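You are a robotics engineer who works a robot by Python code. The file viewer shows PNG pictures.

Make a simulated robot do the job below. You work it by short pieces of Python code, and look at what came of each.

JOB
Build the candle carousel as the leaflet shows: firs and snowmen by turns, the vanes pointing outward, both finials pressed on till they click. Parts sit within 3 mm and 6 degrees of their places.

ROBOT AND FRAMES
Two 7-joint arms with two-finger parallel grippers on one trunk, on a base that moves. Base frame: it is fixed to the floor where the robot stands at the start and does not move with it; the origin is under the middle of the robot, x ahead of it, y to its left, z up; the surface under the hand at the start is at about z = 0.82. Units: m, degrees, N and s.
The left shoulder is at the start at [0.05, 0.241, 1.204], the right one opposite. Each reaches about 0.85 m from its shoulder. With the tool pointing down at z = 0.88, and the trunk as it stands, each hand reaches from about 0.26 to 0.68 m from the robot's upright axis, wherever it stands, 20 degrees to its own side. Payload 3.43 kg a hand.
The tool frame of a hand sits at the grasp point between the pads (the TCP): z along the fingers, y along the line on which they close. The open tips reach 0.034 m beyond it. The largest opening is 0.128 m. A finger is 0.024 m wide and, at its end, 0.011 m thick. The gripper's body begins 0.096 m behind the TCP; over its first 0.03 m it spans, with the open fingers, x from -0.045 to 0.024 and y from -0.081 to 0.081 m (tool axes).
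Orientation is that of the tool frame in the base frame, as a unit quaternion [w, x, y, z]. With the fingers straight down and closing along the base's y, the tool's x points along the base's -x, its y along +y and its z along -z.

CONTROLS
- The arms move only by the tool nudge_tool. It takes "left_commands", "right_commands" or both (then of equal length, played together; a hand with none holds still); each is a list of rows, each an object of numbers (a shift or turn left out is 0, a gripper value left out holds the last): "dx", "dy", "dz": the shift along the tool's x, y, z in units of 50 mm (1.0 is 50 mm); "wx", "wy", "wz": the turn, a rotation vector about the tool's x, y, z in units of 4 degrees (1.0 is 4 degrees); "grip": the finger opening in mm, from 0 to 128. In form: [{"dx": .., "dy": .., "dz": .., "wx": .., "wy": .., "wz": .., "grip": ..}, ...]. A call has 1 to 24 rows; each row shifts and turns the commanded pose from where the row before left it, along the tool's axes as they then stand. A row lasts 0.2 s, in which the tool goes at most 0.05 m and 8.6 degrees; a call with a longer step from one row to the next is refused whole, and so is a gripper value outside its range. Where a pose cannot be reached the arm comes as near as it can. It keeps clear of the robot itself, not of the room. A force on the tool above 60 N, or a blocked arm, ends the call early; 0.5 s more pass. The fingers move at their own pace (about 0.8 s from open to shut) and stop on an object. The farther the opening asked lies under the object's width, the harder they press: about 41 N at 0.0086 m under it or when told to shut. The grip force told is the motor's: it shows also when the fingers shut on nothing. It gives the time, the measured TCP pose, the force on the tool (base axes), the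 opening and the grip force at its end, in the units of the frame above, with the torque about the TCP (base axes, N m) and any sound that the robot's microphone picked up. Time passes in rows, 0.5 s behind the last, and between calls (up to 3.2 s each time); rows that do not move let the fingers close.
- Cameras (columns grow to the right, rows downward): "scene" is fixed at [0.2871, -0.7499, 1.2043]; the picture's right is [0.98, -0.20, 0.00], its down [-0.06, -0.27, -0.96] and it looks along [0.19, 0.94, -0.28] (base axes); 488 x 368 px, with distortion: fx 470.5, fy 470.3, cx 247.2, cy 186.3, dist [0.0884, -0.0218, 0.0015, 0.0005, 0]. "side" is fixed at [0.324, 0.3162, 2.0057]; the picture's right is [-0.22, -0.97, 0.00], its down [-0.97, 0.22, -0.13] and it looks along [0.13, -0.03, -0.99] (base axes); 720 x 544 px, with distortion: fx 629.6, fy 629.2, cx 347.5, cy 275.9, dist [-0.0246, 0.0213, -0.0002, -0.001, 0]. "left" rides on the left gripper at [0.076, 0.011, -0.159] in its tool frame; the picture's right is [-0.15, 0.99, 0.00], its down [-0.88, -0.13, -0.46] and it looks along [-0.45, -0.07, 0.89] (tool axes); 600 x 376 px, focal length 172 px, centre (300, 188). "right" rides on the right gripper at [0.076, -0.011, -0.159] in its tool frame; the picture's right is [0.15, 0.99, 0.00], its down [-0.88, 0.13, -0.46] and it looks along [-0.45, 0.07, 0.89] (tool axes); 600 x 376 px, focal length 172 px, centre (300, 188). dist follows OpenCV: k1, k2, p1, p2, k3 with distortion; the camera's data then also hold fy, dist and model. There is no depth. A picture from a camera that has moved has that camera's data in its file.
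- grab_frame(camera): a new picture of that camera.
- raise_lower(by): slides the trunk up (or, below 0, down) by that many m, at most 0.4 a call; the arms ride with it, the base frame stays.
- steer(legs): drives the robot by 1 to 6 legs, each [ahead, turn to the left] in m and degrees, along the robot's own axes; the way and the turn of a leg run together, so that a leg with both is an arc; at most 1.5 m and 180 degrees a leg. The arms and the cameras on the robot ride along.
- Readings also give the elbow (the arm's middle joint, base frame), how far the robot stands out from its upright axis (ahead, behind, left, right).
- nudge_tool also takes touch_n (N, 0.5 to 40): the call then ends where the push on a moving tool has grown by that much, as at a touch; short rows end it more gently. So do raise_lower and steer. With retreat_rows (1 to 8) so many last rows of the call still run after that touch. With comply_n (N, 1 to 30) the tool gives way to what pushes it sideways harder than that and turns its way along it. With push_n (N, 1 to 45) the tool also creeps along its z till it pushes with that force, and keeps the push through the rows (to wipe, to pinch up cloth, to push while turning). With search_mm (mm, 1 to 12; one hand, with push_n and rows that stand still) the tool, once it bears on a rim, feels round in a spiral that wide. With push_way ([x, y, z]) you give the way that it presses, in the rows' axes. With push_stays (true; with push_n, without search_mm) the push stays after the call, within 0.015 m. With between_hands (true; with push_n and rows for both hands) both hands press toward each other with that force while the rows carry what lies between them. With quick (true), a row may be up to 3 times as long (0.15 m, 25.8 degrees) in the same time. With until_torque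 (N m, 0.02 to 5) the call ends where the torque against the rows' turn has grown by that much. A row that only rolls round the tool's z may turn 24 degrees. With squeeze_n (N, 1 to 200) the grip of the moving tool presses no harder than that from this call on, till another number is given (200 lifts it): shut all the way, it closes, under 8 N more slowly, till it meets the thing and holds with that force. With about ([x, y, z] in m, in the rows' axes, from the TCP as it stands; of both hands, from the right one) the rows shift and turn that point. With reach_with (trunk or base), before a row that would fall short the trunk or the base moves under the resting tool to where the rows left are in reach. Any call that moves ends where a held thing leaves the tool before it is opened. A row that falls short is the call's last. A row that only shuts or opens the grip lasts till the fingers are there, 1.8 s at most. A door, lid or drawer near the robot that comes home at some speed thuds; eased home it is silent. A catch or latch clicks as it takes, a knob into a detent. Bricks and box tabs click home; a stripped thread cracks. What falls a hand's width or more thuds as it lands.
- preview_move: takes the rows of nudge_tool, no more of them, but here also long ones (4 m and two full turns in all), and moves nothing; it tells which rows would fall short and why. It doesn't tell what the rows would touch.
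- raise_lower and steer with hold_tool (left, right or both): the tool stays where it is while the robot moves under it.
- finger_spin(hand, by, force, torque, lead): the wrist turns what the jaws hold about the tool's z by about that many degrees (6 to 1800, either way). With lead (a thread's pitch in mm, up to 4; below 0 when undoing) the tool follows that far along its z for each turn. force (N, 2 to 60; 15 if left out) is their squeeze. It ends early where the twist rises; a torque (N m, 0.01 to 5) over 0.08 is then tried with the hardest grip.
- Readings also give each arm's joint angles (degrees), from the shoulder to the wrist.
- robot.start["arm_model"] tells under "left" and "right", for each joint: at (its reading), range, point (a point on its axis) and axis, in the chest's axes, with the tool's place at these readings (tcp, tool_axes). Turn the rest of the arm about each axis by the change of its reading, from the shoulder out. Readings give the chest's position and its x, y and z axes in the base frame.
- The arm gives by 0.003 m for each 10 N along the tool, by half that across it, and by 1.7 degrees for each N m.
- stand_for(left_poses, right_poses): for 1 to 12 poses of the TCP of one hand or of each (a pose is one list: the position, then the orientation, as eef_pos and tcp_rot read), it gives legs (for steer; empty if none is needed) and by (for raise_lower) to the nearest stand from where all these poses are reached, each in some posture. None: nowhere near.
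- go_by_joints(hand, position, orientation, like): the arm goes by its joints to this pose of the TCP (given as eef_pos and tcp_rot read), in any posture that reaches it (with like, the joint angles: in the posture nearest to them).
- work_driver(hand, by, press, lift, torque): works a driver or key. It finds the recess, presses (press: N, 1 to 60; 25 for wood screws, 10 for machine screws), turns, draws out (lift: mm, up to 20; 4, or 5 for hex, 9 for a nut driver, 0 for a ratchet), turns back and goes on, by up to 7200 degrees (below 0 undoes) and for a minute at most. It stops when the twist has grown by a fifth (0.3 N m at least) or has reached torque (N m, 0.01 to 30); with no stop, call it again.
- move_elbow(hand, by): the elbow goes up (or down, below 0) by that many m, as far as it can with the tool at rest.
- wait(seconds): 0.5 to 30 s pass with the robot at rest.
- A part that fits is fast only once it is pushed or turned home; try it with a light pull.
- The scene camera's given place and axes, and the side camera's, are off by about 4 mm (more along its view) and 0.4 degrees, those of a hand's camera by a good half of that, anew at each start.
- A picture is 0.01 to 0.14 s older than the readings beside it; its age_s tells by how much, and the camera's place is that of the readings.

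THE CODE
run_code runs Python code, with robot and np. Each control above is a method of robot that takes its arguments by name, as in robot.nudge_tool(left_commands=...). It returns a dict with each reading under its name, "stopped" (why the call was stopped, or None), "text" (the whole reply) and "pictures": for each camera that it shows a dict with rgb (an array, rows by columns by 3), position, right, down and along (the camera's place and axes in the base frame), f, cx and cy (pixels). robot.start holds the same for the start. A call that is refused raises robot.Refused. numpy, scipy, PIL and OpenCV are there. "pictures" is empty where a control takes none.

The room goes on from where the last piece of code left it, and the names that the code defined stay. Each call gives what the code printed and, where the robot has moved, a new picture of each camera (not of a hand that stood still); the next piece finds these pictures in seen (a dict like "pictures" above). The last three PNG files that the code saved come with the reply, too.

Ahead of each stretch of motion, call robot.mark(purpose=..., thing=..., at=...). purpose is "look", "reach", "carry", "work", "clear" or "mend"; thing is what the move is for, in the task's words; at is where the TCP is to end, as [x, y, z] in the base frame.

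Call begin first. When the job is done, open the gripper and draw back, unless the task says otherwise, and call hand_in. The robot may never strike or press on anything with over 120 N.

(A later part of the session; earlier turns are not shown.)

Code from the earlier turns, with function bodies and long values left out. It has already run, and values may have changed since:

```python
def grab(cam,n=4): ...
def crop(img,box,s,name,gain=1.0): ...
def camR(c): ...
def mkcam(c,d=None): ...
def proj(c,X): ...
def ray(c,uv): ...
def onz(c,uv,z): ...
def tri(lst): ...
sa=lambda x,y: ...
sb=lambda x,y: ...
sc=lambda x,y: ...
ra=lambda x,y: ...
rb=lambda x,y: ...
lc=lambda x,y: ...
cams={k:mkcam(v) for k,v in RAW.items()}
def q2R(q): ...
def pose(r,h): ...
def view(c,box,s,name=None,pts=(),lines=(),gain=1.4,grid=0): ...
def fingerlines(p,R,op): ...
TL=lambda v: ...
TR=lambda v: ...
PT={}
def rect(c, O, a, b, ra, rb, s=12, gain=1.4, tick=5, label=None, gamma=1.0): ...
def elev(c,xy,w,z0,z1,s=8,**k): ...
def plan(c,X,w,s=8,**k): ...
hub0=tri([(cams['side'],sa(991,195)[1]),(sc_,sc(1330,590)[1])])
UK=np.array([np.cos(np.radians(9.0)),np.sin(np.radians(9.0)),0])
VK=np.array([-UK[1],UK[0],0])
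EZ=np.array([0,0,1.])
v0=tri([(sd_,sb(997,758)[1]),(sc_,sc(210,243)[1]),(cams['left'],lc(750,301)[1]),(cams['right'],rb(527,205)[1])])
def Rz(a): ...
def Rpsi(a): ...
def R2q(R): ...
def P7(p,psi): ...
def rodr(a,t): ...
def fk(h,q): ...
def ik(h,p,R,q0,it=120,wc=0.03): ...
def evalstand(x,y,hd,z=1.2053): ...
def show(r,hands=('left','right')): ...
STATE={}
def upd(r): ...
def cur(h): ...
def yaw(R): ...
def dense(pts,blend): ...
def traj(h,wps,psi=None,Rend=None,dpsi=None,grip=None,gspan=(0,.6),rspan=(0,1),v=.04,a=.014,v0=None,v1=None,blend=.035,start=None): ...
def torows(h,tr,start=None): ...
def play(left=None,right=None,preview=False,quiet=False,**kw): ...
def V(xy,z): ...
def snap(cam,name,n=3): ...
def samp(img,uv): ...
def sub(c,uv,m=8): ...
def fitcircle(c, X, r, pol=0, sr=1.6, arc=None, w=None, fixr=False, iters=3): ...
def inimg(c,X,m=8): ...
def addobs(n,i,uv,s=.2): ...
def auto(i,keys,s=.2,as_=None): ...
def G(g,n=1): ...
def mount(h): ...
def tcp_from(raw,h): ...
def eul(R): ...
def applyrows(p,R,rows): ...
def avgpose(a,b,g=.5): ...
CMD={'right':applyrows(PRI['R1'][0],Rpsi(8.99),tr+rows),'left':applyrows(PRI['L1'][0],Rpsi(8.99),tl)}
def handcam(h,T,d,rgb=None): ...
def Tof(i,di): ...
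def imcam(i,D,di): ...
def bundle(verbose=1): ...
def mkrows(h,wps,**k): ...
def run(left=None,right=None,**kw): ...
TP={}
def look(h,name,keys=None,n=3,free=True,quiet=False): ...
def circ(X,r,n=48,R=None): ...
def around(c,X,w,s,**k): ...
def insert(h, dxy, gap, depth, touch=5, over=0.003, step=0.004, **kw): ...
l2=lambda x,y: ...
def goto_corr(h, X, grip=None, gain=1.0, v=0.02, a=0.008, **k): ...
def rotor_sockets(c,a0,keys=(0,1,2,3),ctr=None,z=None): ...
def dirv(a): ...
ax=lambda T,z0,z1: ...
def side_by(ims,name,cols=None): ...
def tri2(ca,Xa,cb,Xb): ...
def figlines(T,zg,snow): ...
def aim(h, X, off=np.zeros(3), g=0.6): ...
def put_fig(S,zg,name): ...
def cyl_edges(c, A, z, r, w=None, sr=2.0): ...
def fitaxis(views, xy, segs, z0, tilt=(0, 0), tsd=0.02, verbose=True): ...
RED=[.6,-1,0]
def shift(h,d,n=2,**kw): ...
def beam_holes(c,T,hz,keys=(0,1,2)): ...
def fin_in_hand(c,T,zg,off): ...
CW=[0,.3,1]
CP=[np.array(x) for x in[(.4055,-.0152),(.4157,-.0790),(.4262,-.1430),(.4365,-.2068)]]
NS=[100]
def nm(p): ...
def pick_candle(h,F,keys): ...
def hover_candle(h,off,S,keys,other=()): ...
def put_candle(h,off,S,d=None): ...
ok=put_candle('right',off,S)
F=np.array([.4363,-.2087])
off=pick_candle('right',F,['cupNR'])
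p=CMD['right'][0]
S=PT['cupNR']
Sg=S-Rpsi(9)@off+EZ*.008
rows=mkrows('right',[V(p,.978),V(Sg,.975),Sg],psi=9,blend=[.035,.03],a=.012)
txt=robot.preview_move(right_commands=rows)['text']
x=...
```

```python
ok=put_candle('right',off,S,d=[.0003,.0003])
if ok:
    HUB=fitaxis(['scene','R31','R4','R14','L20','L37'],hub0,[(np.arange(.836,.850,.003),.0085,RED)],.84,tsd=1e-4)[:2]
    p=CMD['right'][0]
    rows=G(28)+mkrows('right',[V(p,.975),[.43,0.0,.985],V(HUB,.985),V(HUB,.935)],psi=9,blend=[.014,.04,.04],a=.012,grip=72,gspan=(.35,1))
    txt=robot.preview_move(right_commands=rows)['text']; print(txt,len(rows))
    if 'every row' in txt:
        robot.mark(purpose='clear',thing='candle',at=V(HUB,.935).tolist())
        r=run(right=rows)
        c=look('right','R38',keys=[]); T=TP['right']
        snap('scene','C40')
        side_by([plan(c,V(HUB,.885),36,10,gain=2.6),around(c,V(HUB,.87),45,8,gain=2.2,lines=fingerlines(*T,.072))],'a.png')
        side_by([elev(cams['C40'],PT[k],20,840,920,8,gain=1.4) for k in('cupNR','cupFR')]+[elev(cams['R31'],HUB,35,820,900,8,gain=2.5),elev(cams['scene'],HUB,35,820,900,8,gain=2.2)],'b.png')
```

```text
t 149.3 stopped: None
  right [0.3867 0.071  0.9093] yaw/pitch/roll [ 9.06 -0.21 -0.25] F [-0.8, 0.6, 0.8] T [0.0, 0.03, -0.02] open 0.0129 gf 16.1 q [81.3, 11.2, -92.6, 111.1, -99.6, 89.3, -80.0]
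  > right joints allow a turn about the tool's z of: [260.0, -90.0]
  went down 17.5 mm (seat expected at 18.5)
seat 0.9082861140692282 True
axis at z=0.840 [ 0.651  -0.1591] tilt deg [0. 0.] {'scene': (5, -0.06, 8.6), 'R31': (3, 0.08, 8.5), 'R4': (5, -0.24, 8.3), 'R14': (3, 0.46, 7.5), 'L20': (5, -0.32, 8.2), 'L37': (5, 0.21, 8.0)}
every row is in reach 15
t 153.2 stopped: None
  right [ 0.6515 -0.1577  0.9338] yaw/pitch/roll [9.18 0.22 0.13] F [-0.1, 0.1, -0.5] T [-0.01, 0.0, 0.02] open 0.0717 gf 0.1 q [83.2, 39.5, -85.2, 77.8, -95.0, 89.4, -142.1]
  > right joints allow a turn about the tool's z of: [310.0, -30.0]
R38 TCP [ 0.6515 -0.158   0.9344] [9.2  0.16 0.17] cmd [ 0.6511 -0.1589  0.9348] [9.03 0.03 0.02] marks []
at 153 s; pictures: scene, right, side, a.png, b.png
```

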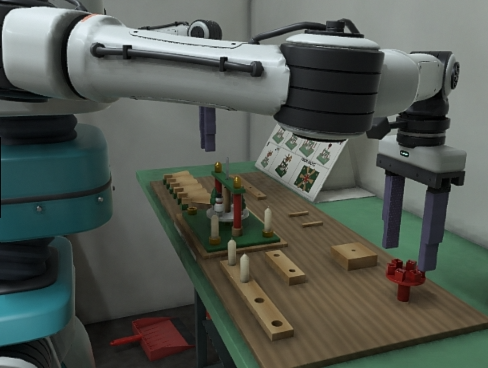

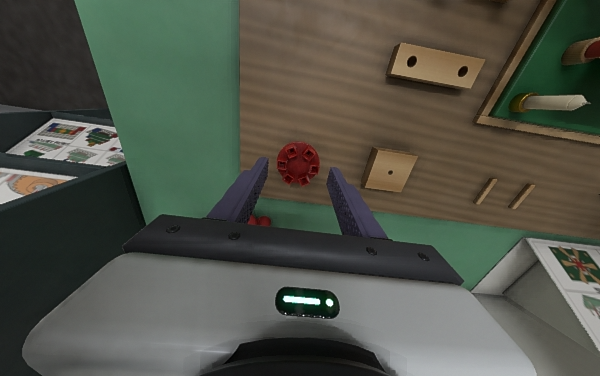

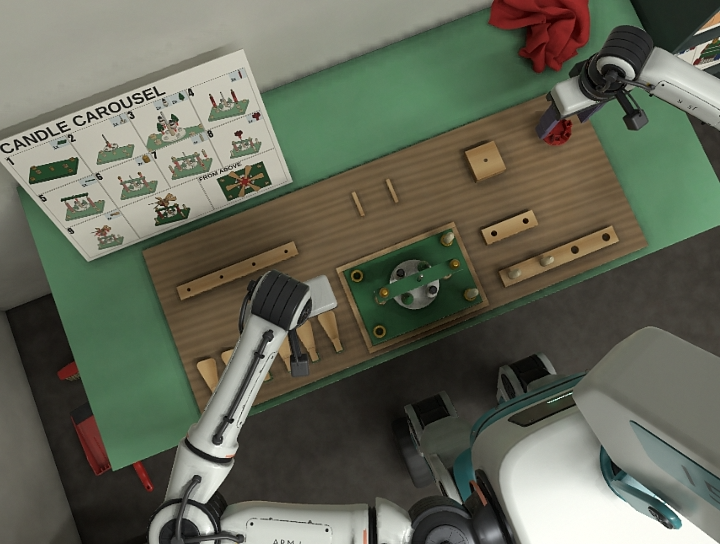

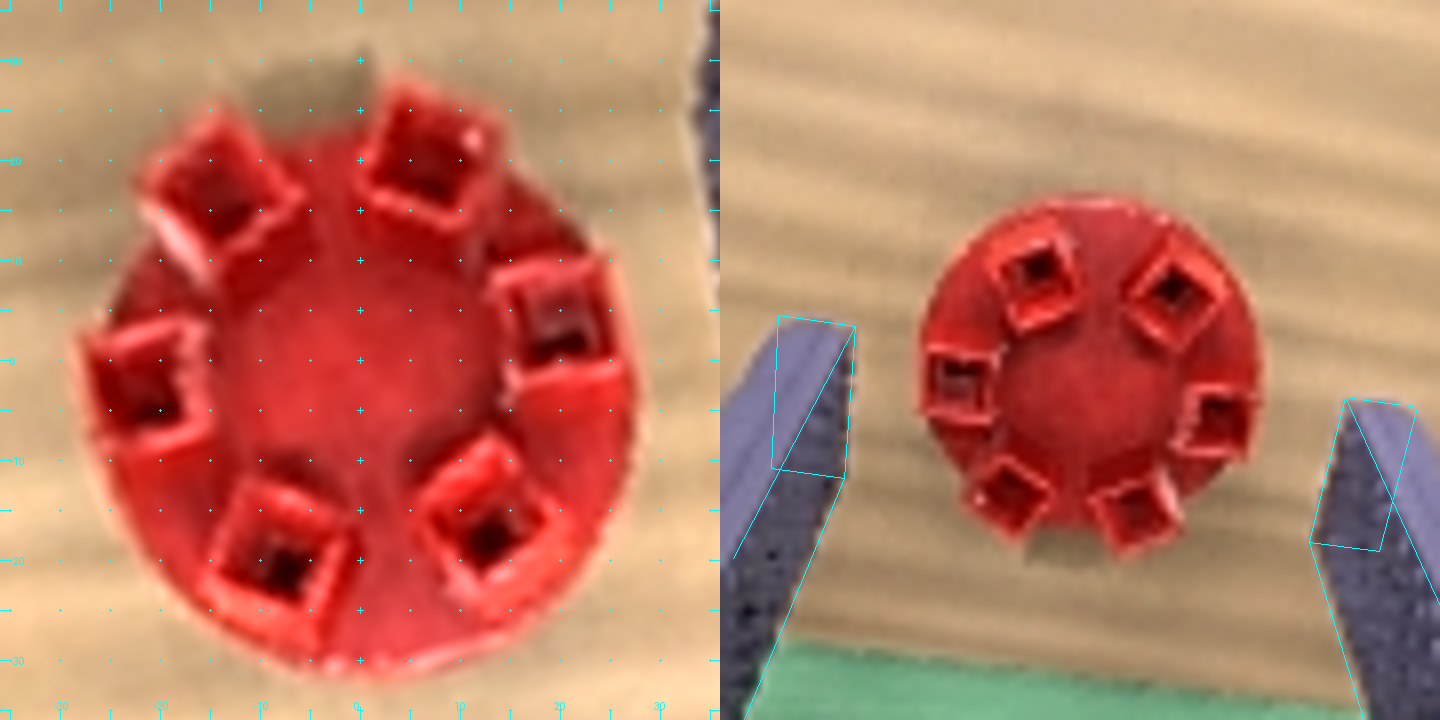

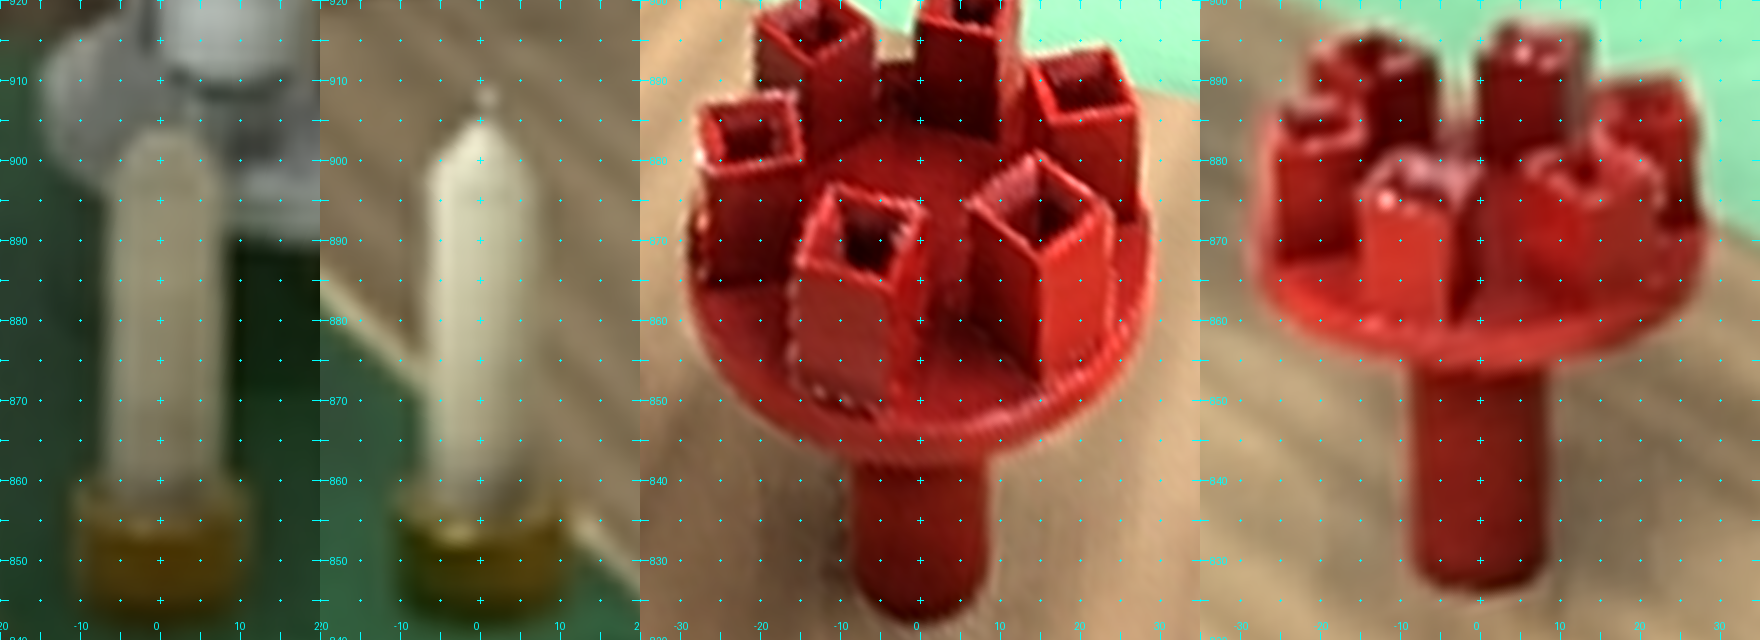

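```python
F=np.array([.4157,-.0797]); p=CMD['left'][0]
rows=mkrows('left',[[.42,.25,1.045],[.42,.08,1.045],V(F,.99),V(F,.92)],psi=9,blend=[.05,.05,.04],a=.012,grip=30)
txt=robot.preview_move(left_commands=rows+mkrows('left',[V(F,.892)],start=applyrows(*CMD['left'],rows)))['text']; print(txt,len(rows))
if 'every row' in txt:
    robot.mark(purpose='reach',thing='candle',at=V(F,.892).tolist())
    r=run(left=rows)
    c=look('left','L40',keys=[]); T=TP['left']
    x=fitaxis(['L40','scene'],F,[(np.arange(.85,.879,.004),.0069,CW)],.86,tsd=.002)
    a=around(c,V(F,.86),30,11,lines=[circ(V(x,.8415),.007),circ(V(x,.881),.007)]+fingerlines(*T,.030),pts=[V(x,.889)])
    a.save('a.png')
```

```text
every row is in reach 16
t 156.8 stopped: None
  left [ 0.4171 -0.0804  0.9209] yaw/pitch/roll [ 9.18 -0.11 -0.01] F [0.1, -0.5, 0.5] T [0.01, -0.04, 0.01] open 0.0295 gf 0.1 q [84.8, -11.3, -93.6, 86.1, 85.0, -87.1, 97.8]
  > left joints allow a turn about the tool's z of: [270.0, -70.0]
L40 TCP [ 0.4173 -0.0805  0.9207] [ 9.13 -0.12 -0.01] cmd [ 0.4159 -0.0798  0.9201] [ 9.03 -0.02 -0.  ] marks []
axis at z=0.860 [ 0.415  -0.0812] tilt deg [-0.01  0.01] {'L40': (7, 0.01, 6.4), 'scene': (7, -0.01, 6.7)}
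at 157 s; pictures: scene, left, side, a.png
```

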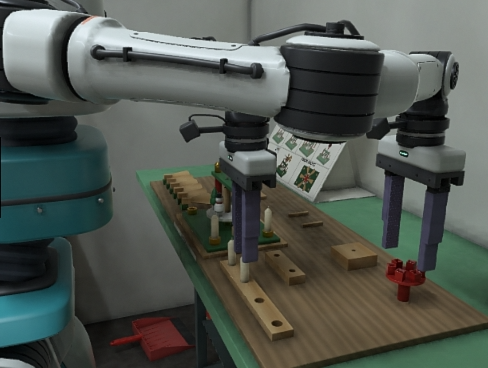

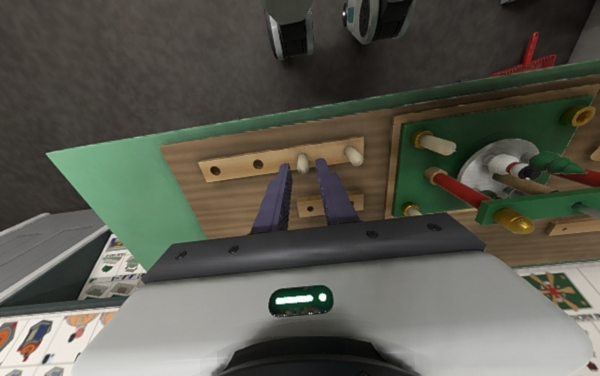

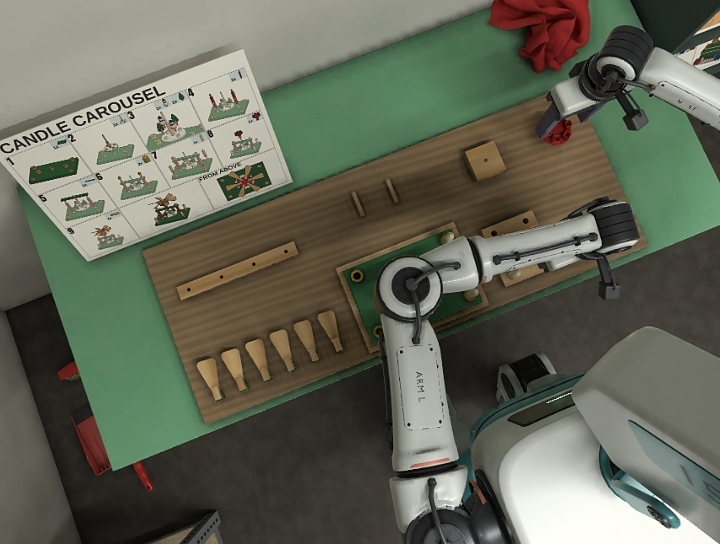

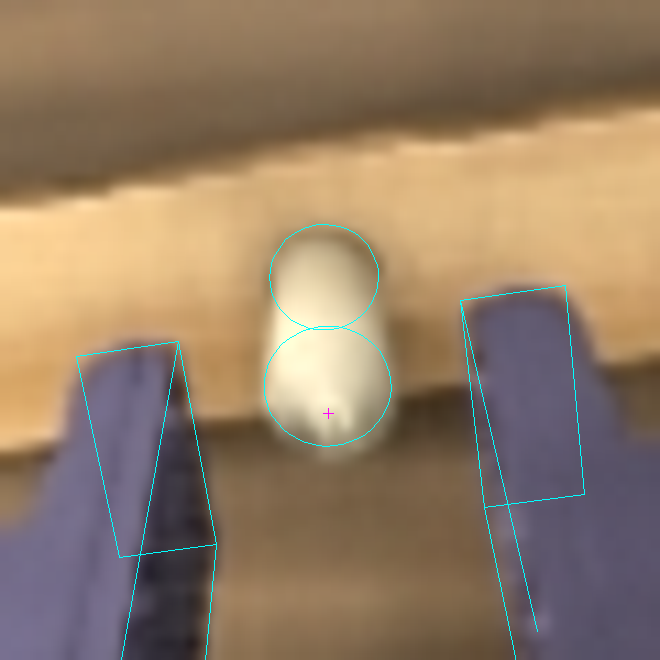

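```python
F=np.array([.4160,-.0809]); off=pick_candle('left',F,[]); off[0]=0
p=CMD['left'][0]; S=PT['cupFL']; Sg=S-Rpsi(9)@off+EZ*.008
rows=mkrows('left',[V(p,.975),[.50,.06,.995],V(Sg+UK*.008-VK*.02,.985),V(Sg,.955),Sg],psi=9,blend=[.035,.05,.02,.015],a=.012)
txt=robot.preview_move(left_commands=rows)['text']; print(txt,len(rows))
if 'every row' in txt:
    robot.mark(purpose='carry',thing='candle',at=Sg.tolist())
    r=run(left=rows)
    x,tip=hover_candle('left',off,S,['cupNL'])
```

```text
t 160.0 stopped: None
  left [ 0.4154 -0.0795  0.8901] yaw/pitch/roll [ 9.06 -0.11 -0.12] F [0.3, -0.4, 0.6] T [0.0, 0.0, 0.02] open 0.0129 gf 15.8 q [82.8, -11.4, -97.0, 85.6, 83.2, -83.9, 97.9]
  > left joints allow a turn about the tool's z of: [270.0, -70.0]
L107 TCP [ 0.4154 -0.0803  0.8902] [ 9.07 -0.11 -0.1 ] cmd [ 0.4154 -0.0802  0.8914] [ 9.06 -0.06 -0.02] marks []
foot in tool [-0.0004 -0.0006  0.0599]
every row is in reach 15
t 163.5 stopped: None
  left [0.4662 0.2675 0.9256] yaw/pitch/roll [ 9.06 -0.11 -0.12] F [0.5, 0.5, -0.4] T [-0.03, -0.01, 0.01] open 0.0129 gf 15.7 q [82.7, 46.7, -88.8, 109.1, 83.9, -87.6, 62.5]
  > left joints allow a turn about the tool's z of: [230.0, -110.0]
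L108 TCP [0.4667 0.2668 0.9257] [ 9.06 -0.11 -0.15] cmd [0.466  0.2668 0.9259] [ 9.01 -0.02 -0.02] marks [('cupNL', 0.0)]
foot by hand [0.4668 0.2669 0.8658] cup [0.466  0.2668 0.858 ]
axis at z=0.866 [0.4705 0.2662] tilt deg [0. 0.] {'L108': (5, 0.01, 6.2), 'C109': (2, 1.12, 6.8)}
at 163 s; pictures: scene, left, side, a.png
```

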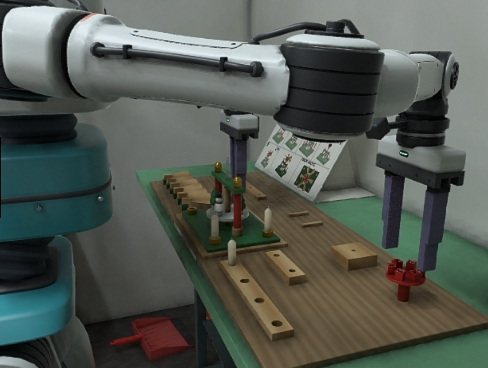

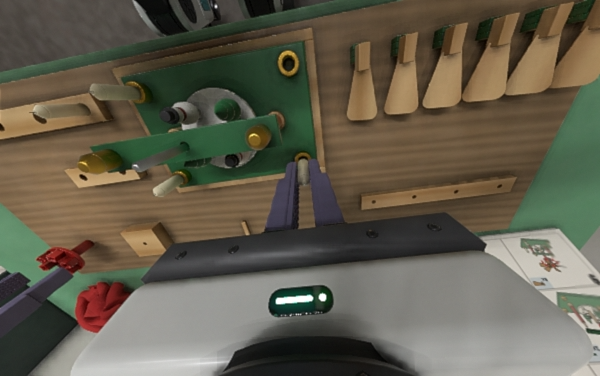

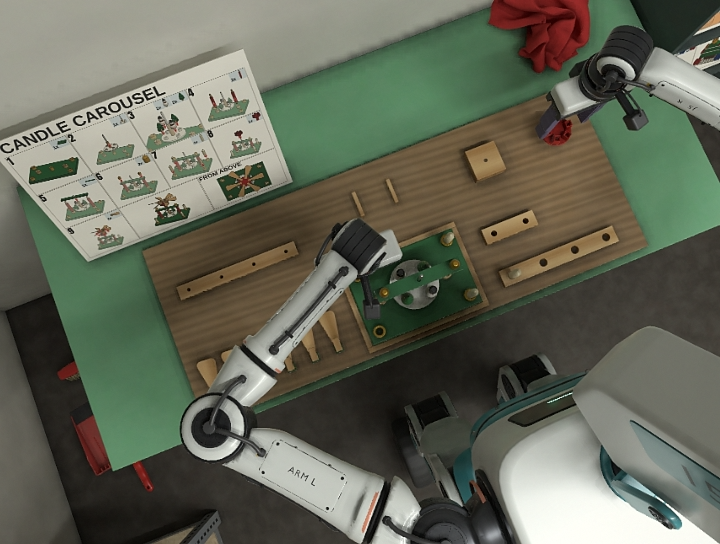

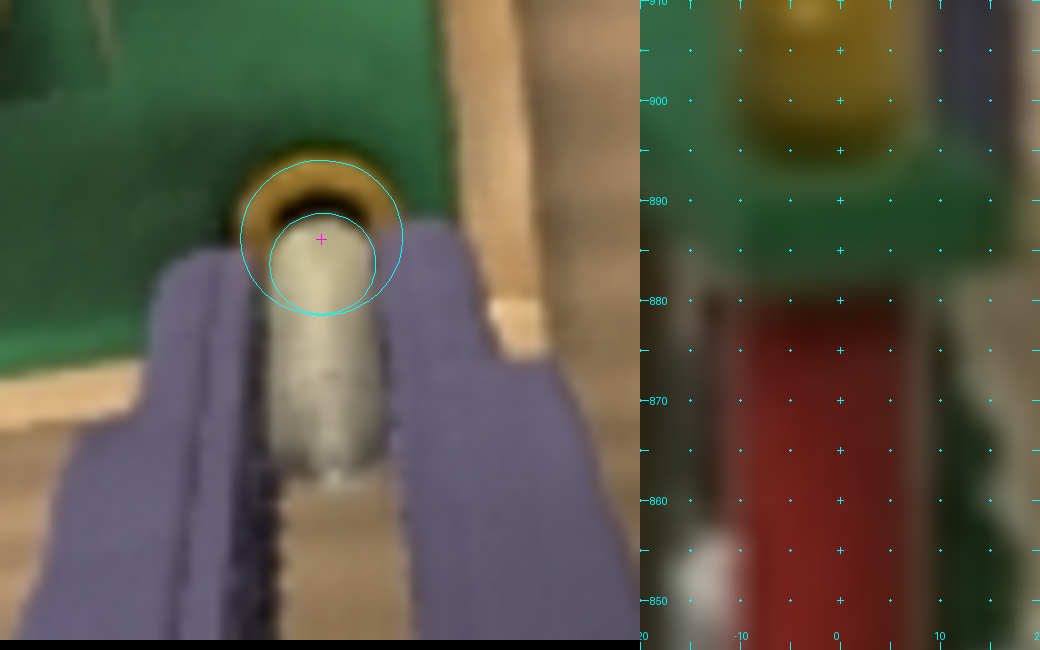

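```python
ok=put_candle('left',off,S,d=[-.0007,-.0001])
if ok:
    p=CMD['left'][0]; F=np.array([.4055,-.0160])
    rows=G(28)+mkrows('left',[V(p,.975),[.50,.08,.985],V(F,.975),V(F,.92)],psi=9,blend=[.014,.04,.03],a=.012)
    txt=robot.preview_move(left_commands=rows)['text']; print(txt,len(rows))
    if 'every row' in txt:
        robot.mark(purpose='clear',thing='candle',at=V(F,.92).tolist())
        r=run(left=rows)
        c=look('left','L41',keys=[]); T=TP['left']
        x=fitaxis(['L41','scene'],F,[(np.arange(.85,.879,.004),.0069,CW)],.86,tsd=.002)
        a=around(c,V(F,.86),30,11,lines=[circ(V(x,.8415),.007),circ(V(x,.881),.007)]+fingerlines(*T,.028),pts=[V(x,.889)])
        a.save('a.png')
```

```text
t 164.9 stopped: None
  left [0.4665 0.2675 0.9071] yaw/pitch/roll [ 9.06 -0.11 -0.12] F [-1.2, -0.2, 3.9] T [0.01, 0.07, -0.02] open 0.0129 gf 15.9 q [82.7, 46.6, -91.8, 108.7, 82.9, -84.7, 62.6]
  > left joints allow a turn about the tool's z of: [230.0, -110.0]
  went down 18.6 mm (seat expected at 19.8)
seat 0.9058827236334098 True
every row is in reach 15
t 169.0 stopped: None
  left [ 0.4065 -0.0161  0.9187] yaw/pitch/roll [ 9.06 -0.11 -0.12] F [-0.9, -1.0, -0.4] T [-0.01, -0.01, 0.01] open 0.0278 gf 0.1 q [84.2, 0.8, -93.7, 100.0, 83.5, -87.2, 99.7]
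  > left joints allow a turn about the tool's z of: [270.0, -70.0]
L41 TCP [ 0.4066 -0.0161  0.9182] [ 9.06 -0.09 -0.08] cmd [ 0.4056 -0.016   0.9198] [ 9.01 -0.02 -0.02] marks []
axis at z=0.860 [ 0.4053 -0.0162] tilt deg [0.01 0.03] {'L41': (8, 0.01, 6.7), 'scene': (7, -0.02, 6.9)}
at 169 s; pictures: scene, left, side, a.png
```

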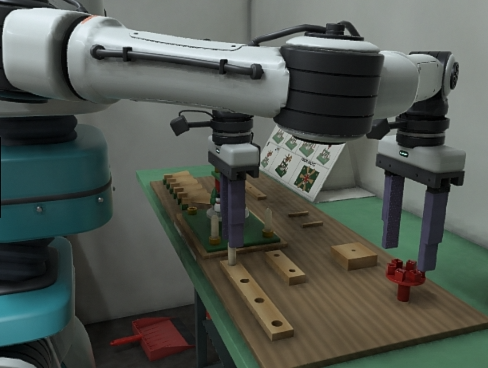

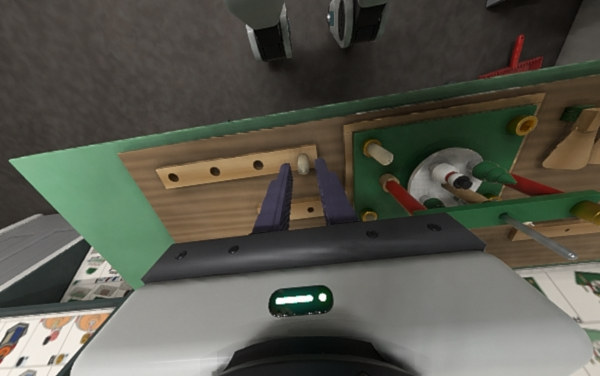

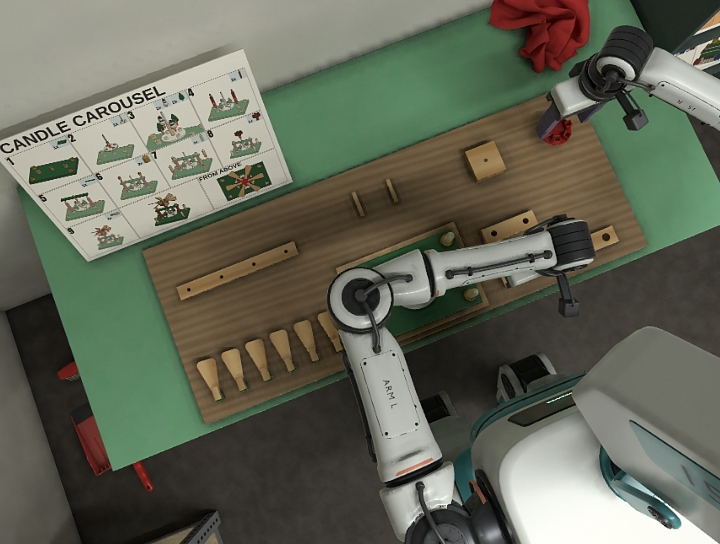

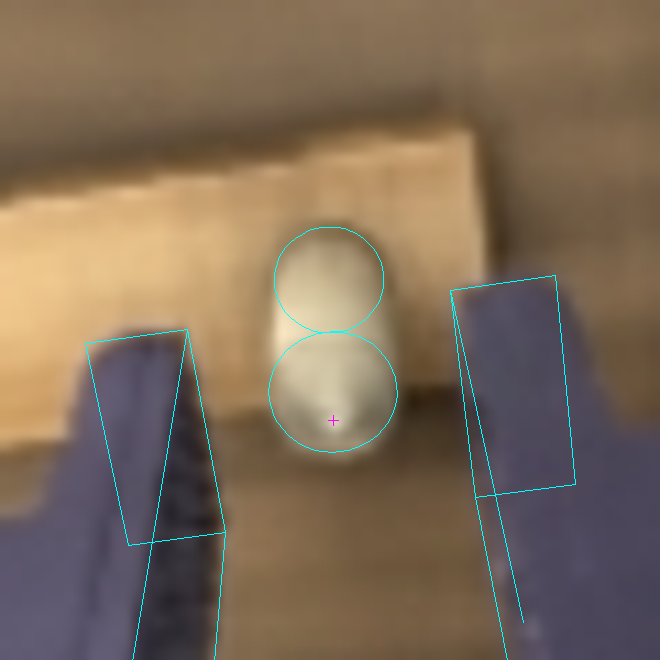

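```python
F=np.array([.4056,-.0161]); off=pick_candle('left',F,[]); off[0]=0
p=CMD['left'][0]; S=PT['cupNL']; Sg=S-Rpsi(9)@off+EZ*.008
rows=mkrows('left',[V(p,.995),V(PT['cupNR'],.995),V(Sg,.99),Sg],psi=9,blend=[.03,.02,.03],a=.012)
txt=robot.preview_move(left_commands=rows+mkrows('left',[Sg-EZ*.022],start=applyrows(*CMD['left'],rows)))['text']; print(txt,len(rows))
if 'every row' in txt:
    robot.mark(purpose='carry',thing='candle',at=Sg.tolist())
    r=run(left=rows)
    x,tip=hover_candle('left',off,S,[])
```

```text
t 171.1 stopped: None
  left [ 0.4049 -0.017   0.8946] yaw/pitch/roll [ 9.06 -0.11 -0.12] F [0.5, 0.7, -0.6] T [0.02, 0.03, -0.01] open 0.0128 gf 16.5 q [81.8, 0.4, -96.0, 99.1, 80.8, -85.4, 99.6]
  > left joints allow a turn about the tool's z of: [270.0, -70.0]
L110 TCP [ 0.4057 -0.017   0.8936] [ 9.06 -0.11 -0.08] cmd [ 0.4052 -0.0162  0.8933] [ 9.03 -0.05 -0.05] marks []
foot in tool [0.0001 0.001  0.0633]
every row is in reach 13
t 174.1 stopped: None
  left [0.3588 0.25   0.9297] yaw/pitch/roll [ 9.06 -0.11 -0.12] F [0.6, 0.5, -0.7] T [0.0, 0.0, -0.05] open 0.0128 gf 16.5 q [81.8, 55.5, -89.2, 133.4, 82.5, -88.8, 78.0]
  > left joints allow a turn about the tool's z of: [250.0, -90.0]
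L111 TCP [0.3583 0.2491 0.9299] [ 9.08 -0.08 -0.07] cmd [0.3578 0.2493 0.9294] [ 9.01 -0.02 -0.02] marks []
foot by hand [0.3584 0.2492 0.8666] cup [0.3576 0.2494 0.8581]
axis at z=0.867 [0.3567 0.2486] tilt deg [-0.   -0.02] {'L111': (7, 0.09, 6.4), 'C112': (3, -1.26, 6.2)}
at 174 s; pictures: scene, left, side, a.png
```

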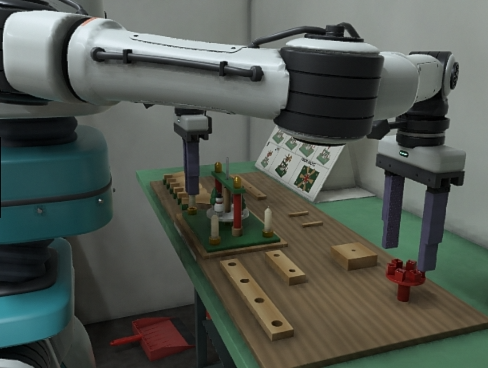

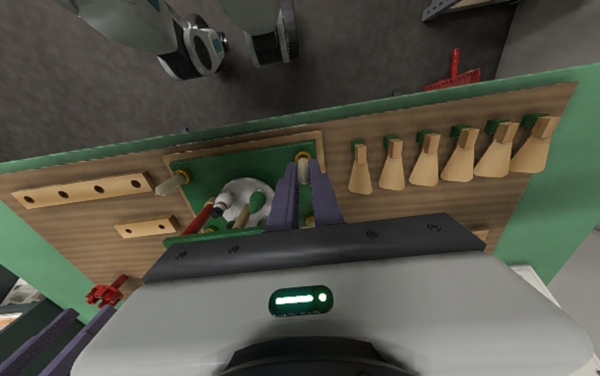

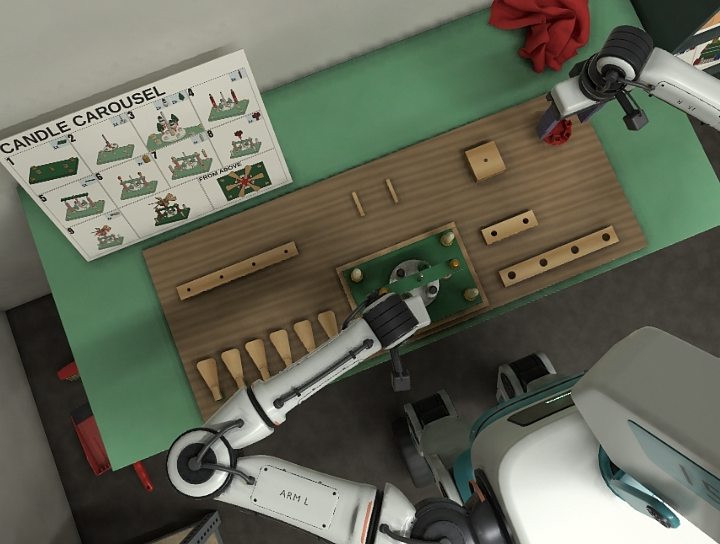

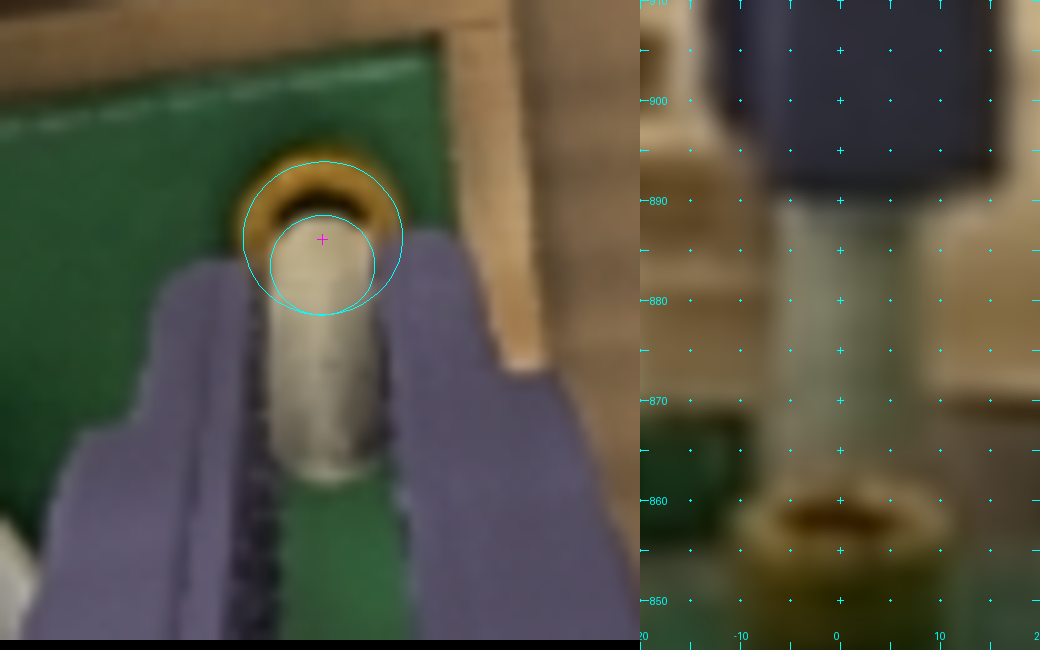

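```python
ok=put_candle('left',off,S,d=[-.0008,.0001])
look('left','L42',keys=[],free=False)
l19=lambda x,y:(cams['L19'],(170+x/7,40+y/7))
for z in(.855,.857,.859):
    print(z,[onz(*l19(*q),z) for q in[(748,172),(812,158),(832,308),(770,317)]])
v3=v0+VK*.096
side_by([rect(cams[k],V(v3,.857),-VK,UK,(-22,22),(-8,45),9,gain=1.4,label=k) for k in('S2','L19','L37','L108')]+[rect(cams[k],V(v0,.857),-VK,UK,(-22,22),(-8,45),9,gain=1.4,label=k) for k in('S2','L42','L108','L32')],'a.png',4)
view(cams['L30'],(0,20,260,230),7,'b.png',gain=1.6)
view(cams['L42'],(330,100,580,220),7.5,'c.png',gain=1.6)
```

```text
t 176.2 stopped: stopped in row 7 (left hand): the force on the tool changed by as much as was asked; the commanded pose now lies on the row's line, as far along as the tool got
  left [0.3563 0.2487 0.91  ] yaw/pitch/roll [ 9.06 -0.11 -0.01] F [0.0, -0.2, 1.7] T [0.02, -0.03, 0.01] open 0.0128 gf 16.8 q [79.2, 55.3, -90.8, 133.1, 78.7, -87.1, 78.2]
  > left joints allow a turn about the tool's z of: [250.0, -90.0]
  > stopped in row 7 (left hand): the force on the tool changed by as much as was asked; the commanded pose now lies on the row's line, as far along as the tool got
  went down 19.9 mm (seat expected at 20.6)
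seat 0.9092751586163837 True
L42 TCP [0.3574 0.249  0.9093] [ 9.05 -0.12  0.  ] cmd [0.3569 0.2491 0.91  ] [ 9.04 -0.06 -0.03] marks []
0.855 [array([0.3252, 0.4145, 0.855 ]), array([0.323 , 0.4265, 0.855 ]), array([0.3468, 0.4297, 0.855 ]), array([0.3484, 0.4176, 0.855 ])]
0.857 [array([0.3255, 0.4147, 0.857 ]), array([0.3233, 0.4266, 0.857 ]), array([0.3469, 0.4298, 0.857 ]), array([0.3485, 0.4178, 0.857 ])]
0.859 [array([0.3258, 0.415 , 0.859 ]), array([0.3236, 0.4268, 0.859 ]), array([0.3471, 0.4299, 0.859 ]), array([0.3486, 0.418 , 0.859 ])]
at 176 s; pictures: scene, left, side, a.png, b.png, c.png
```

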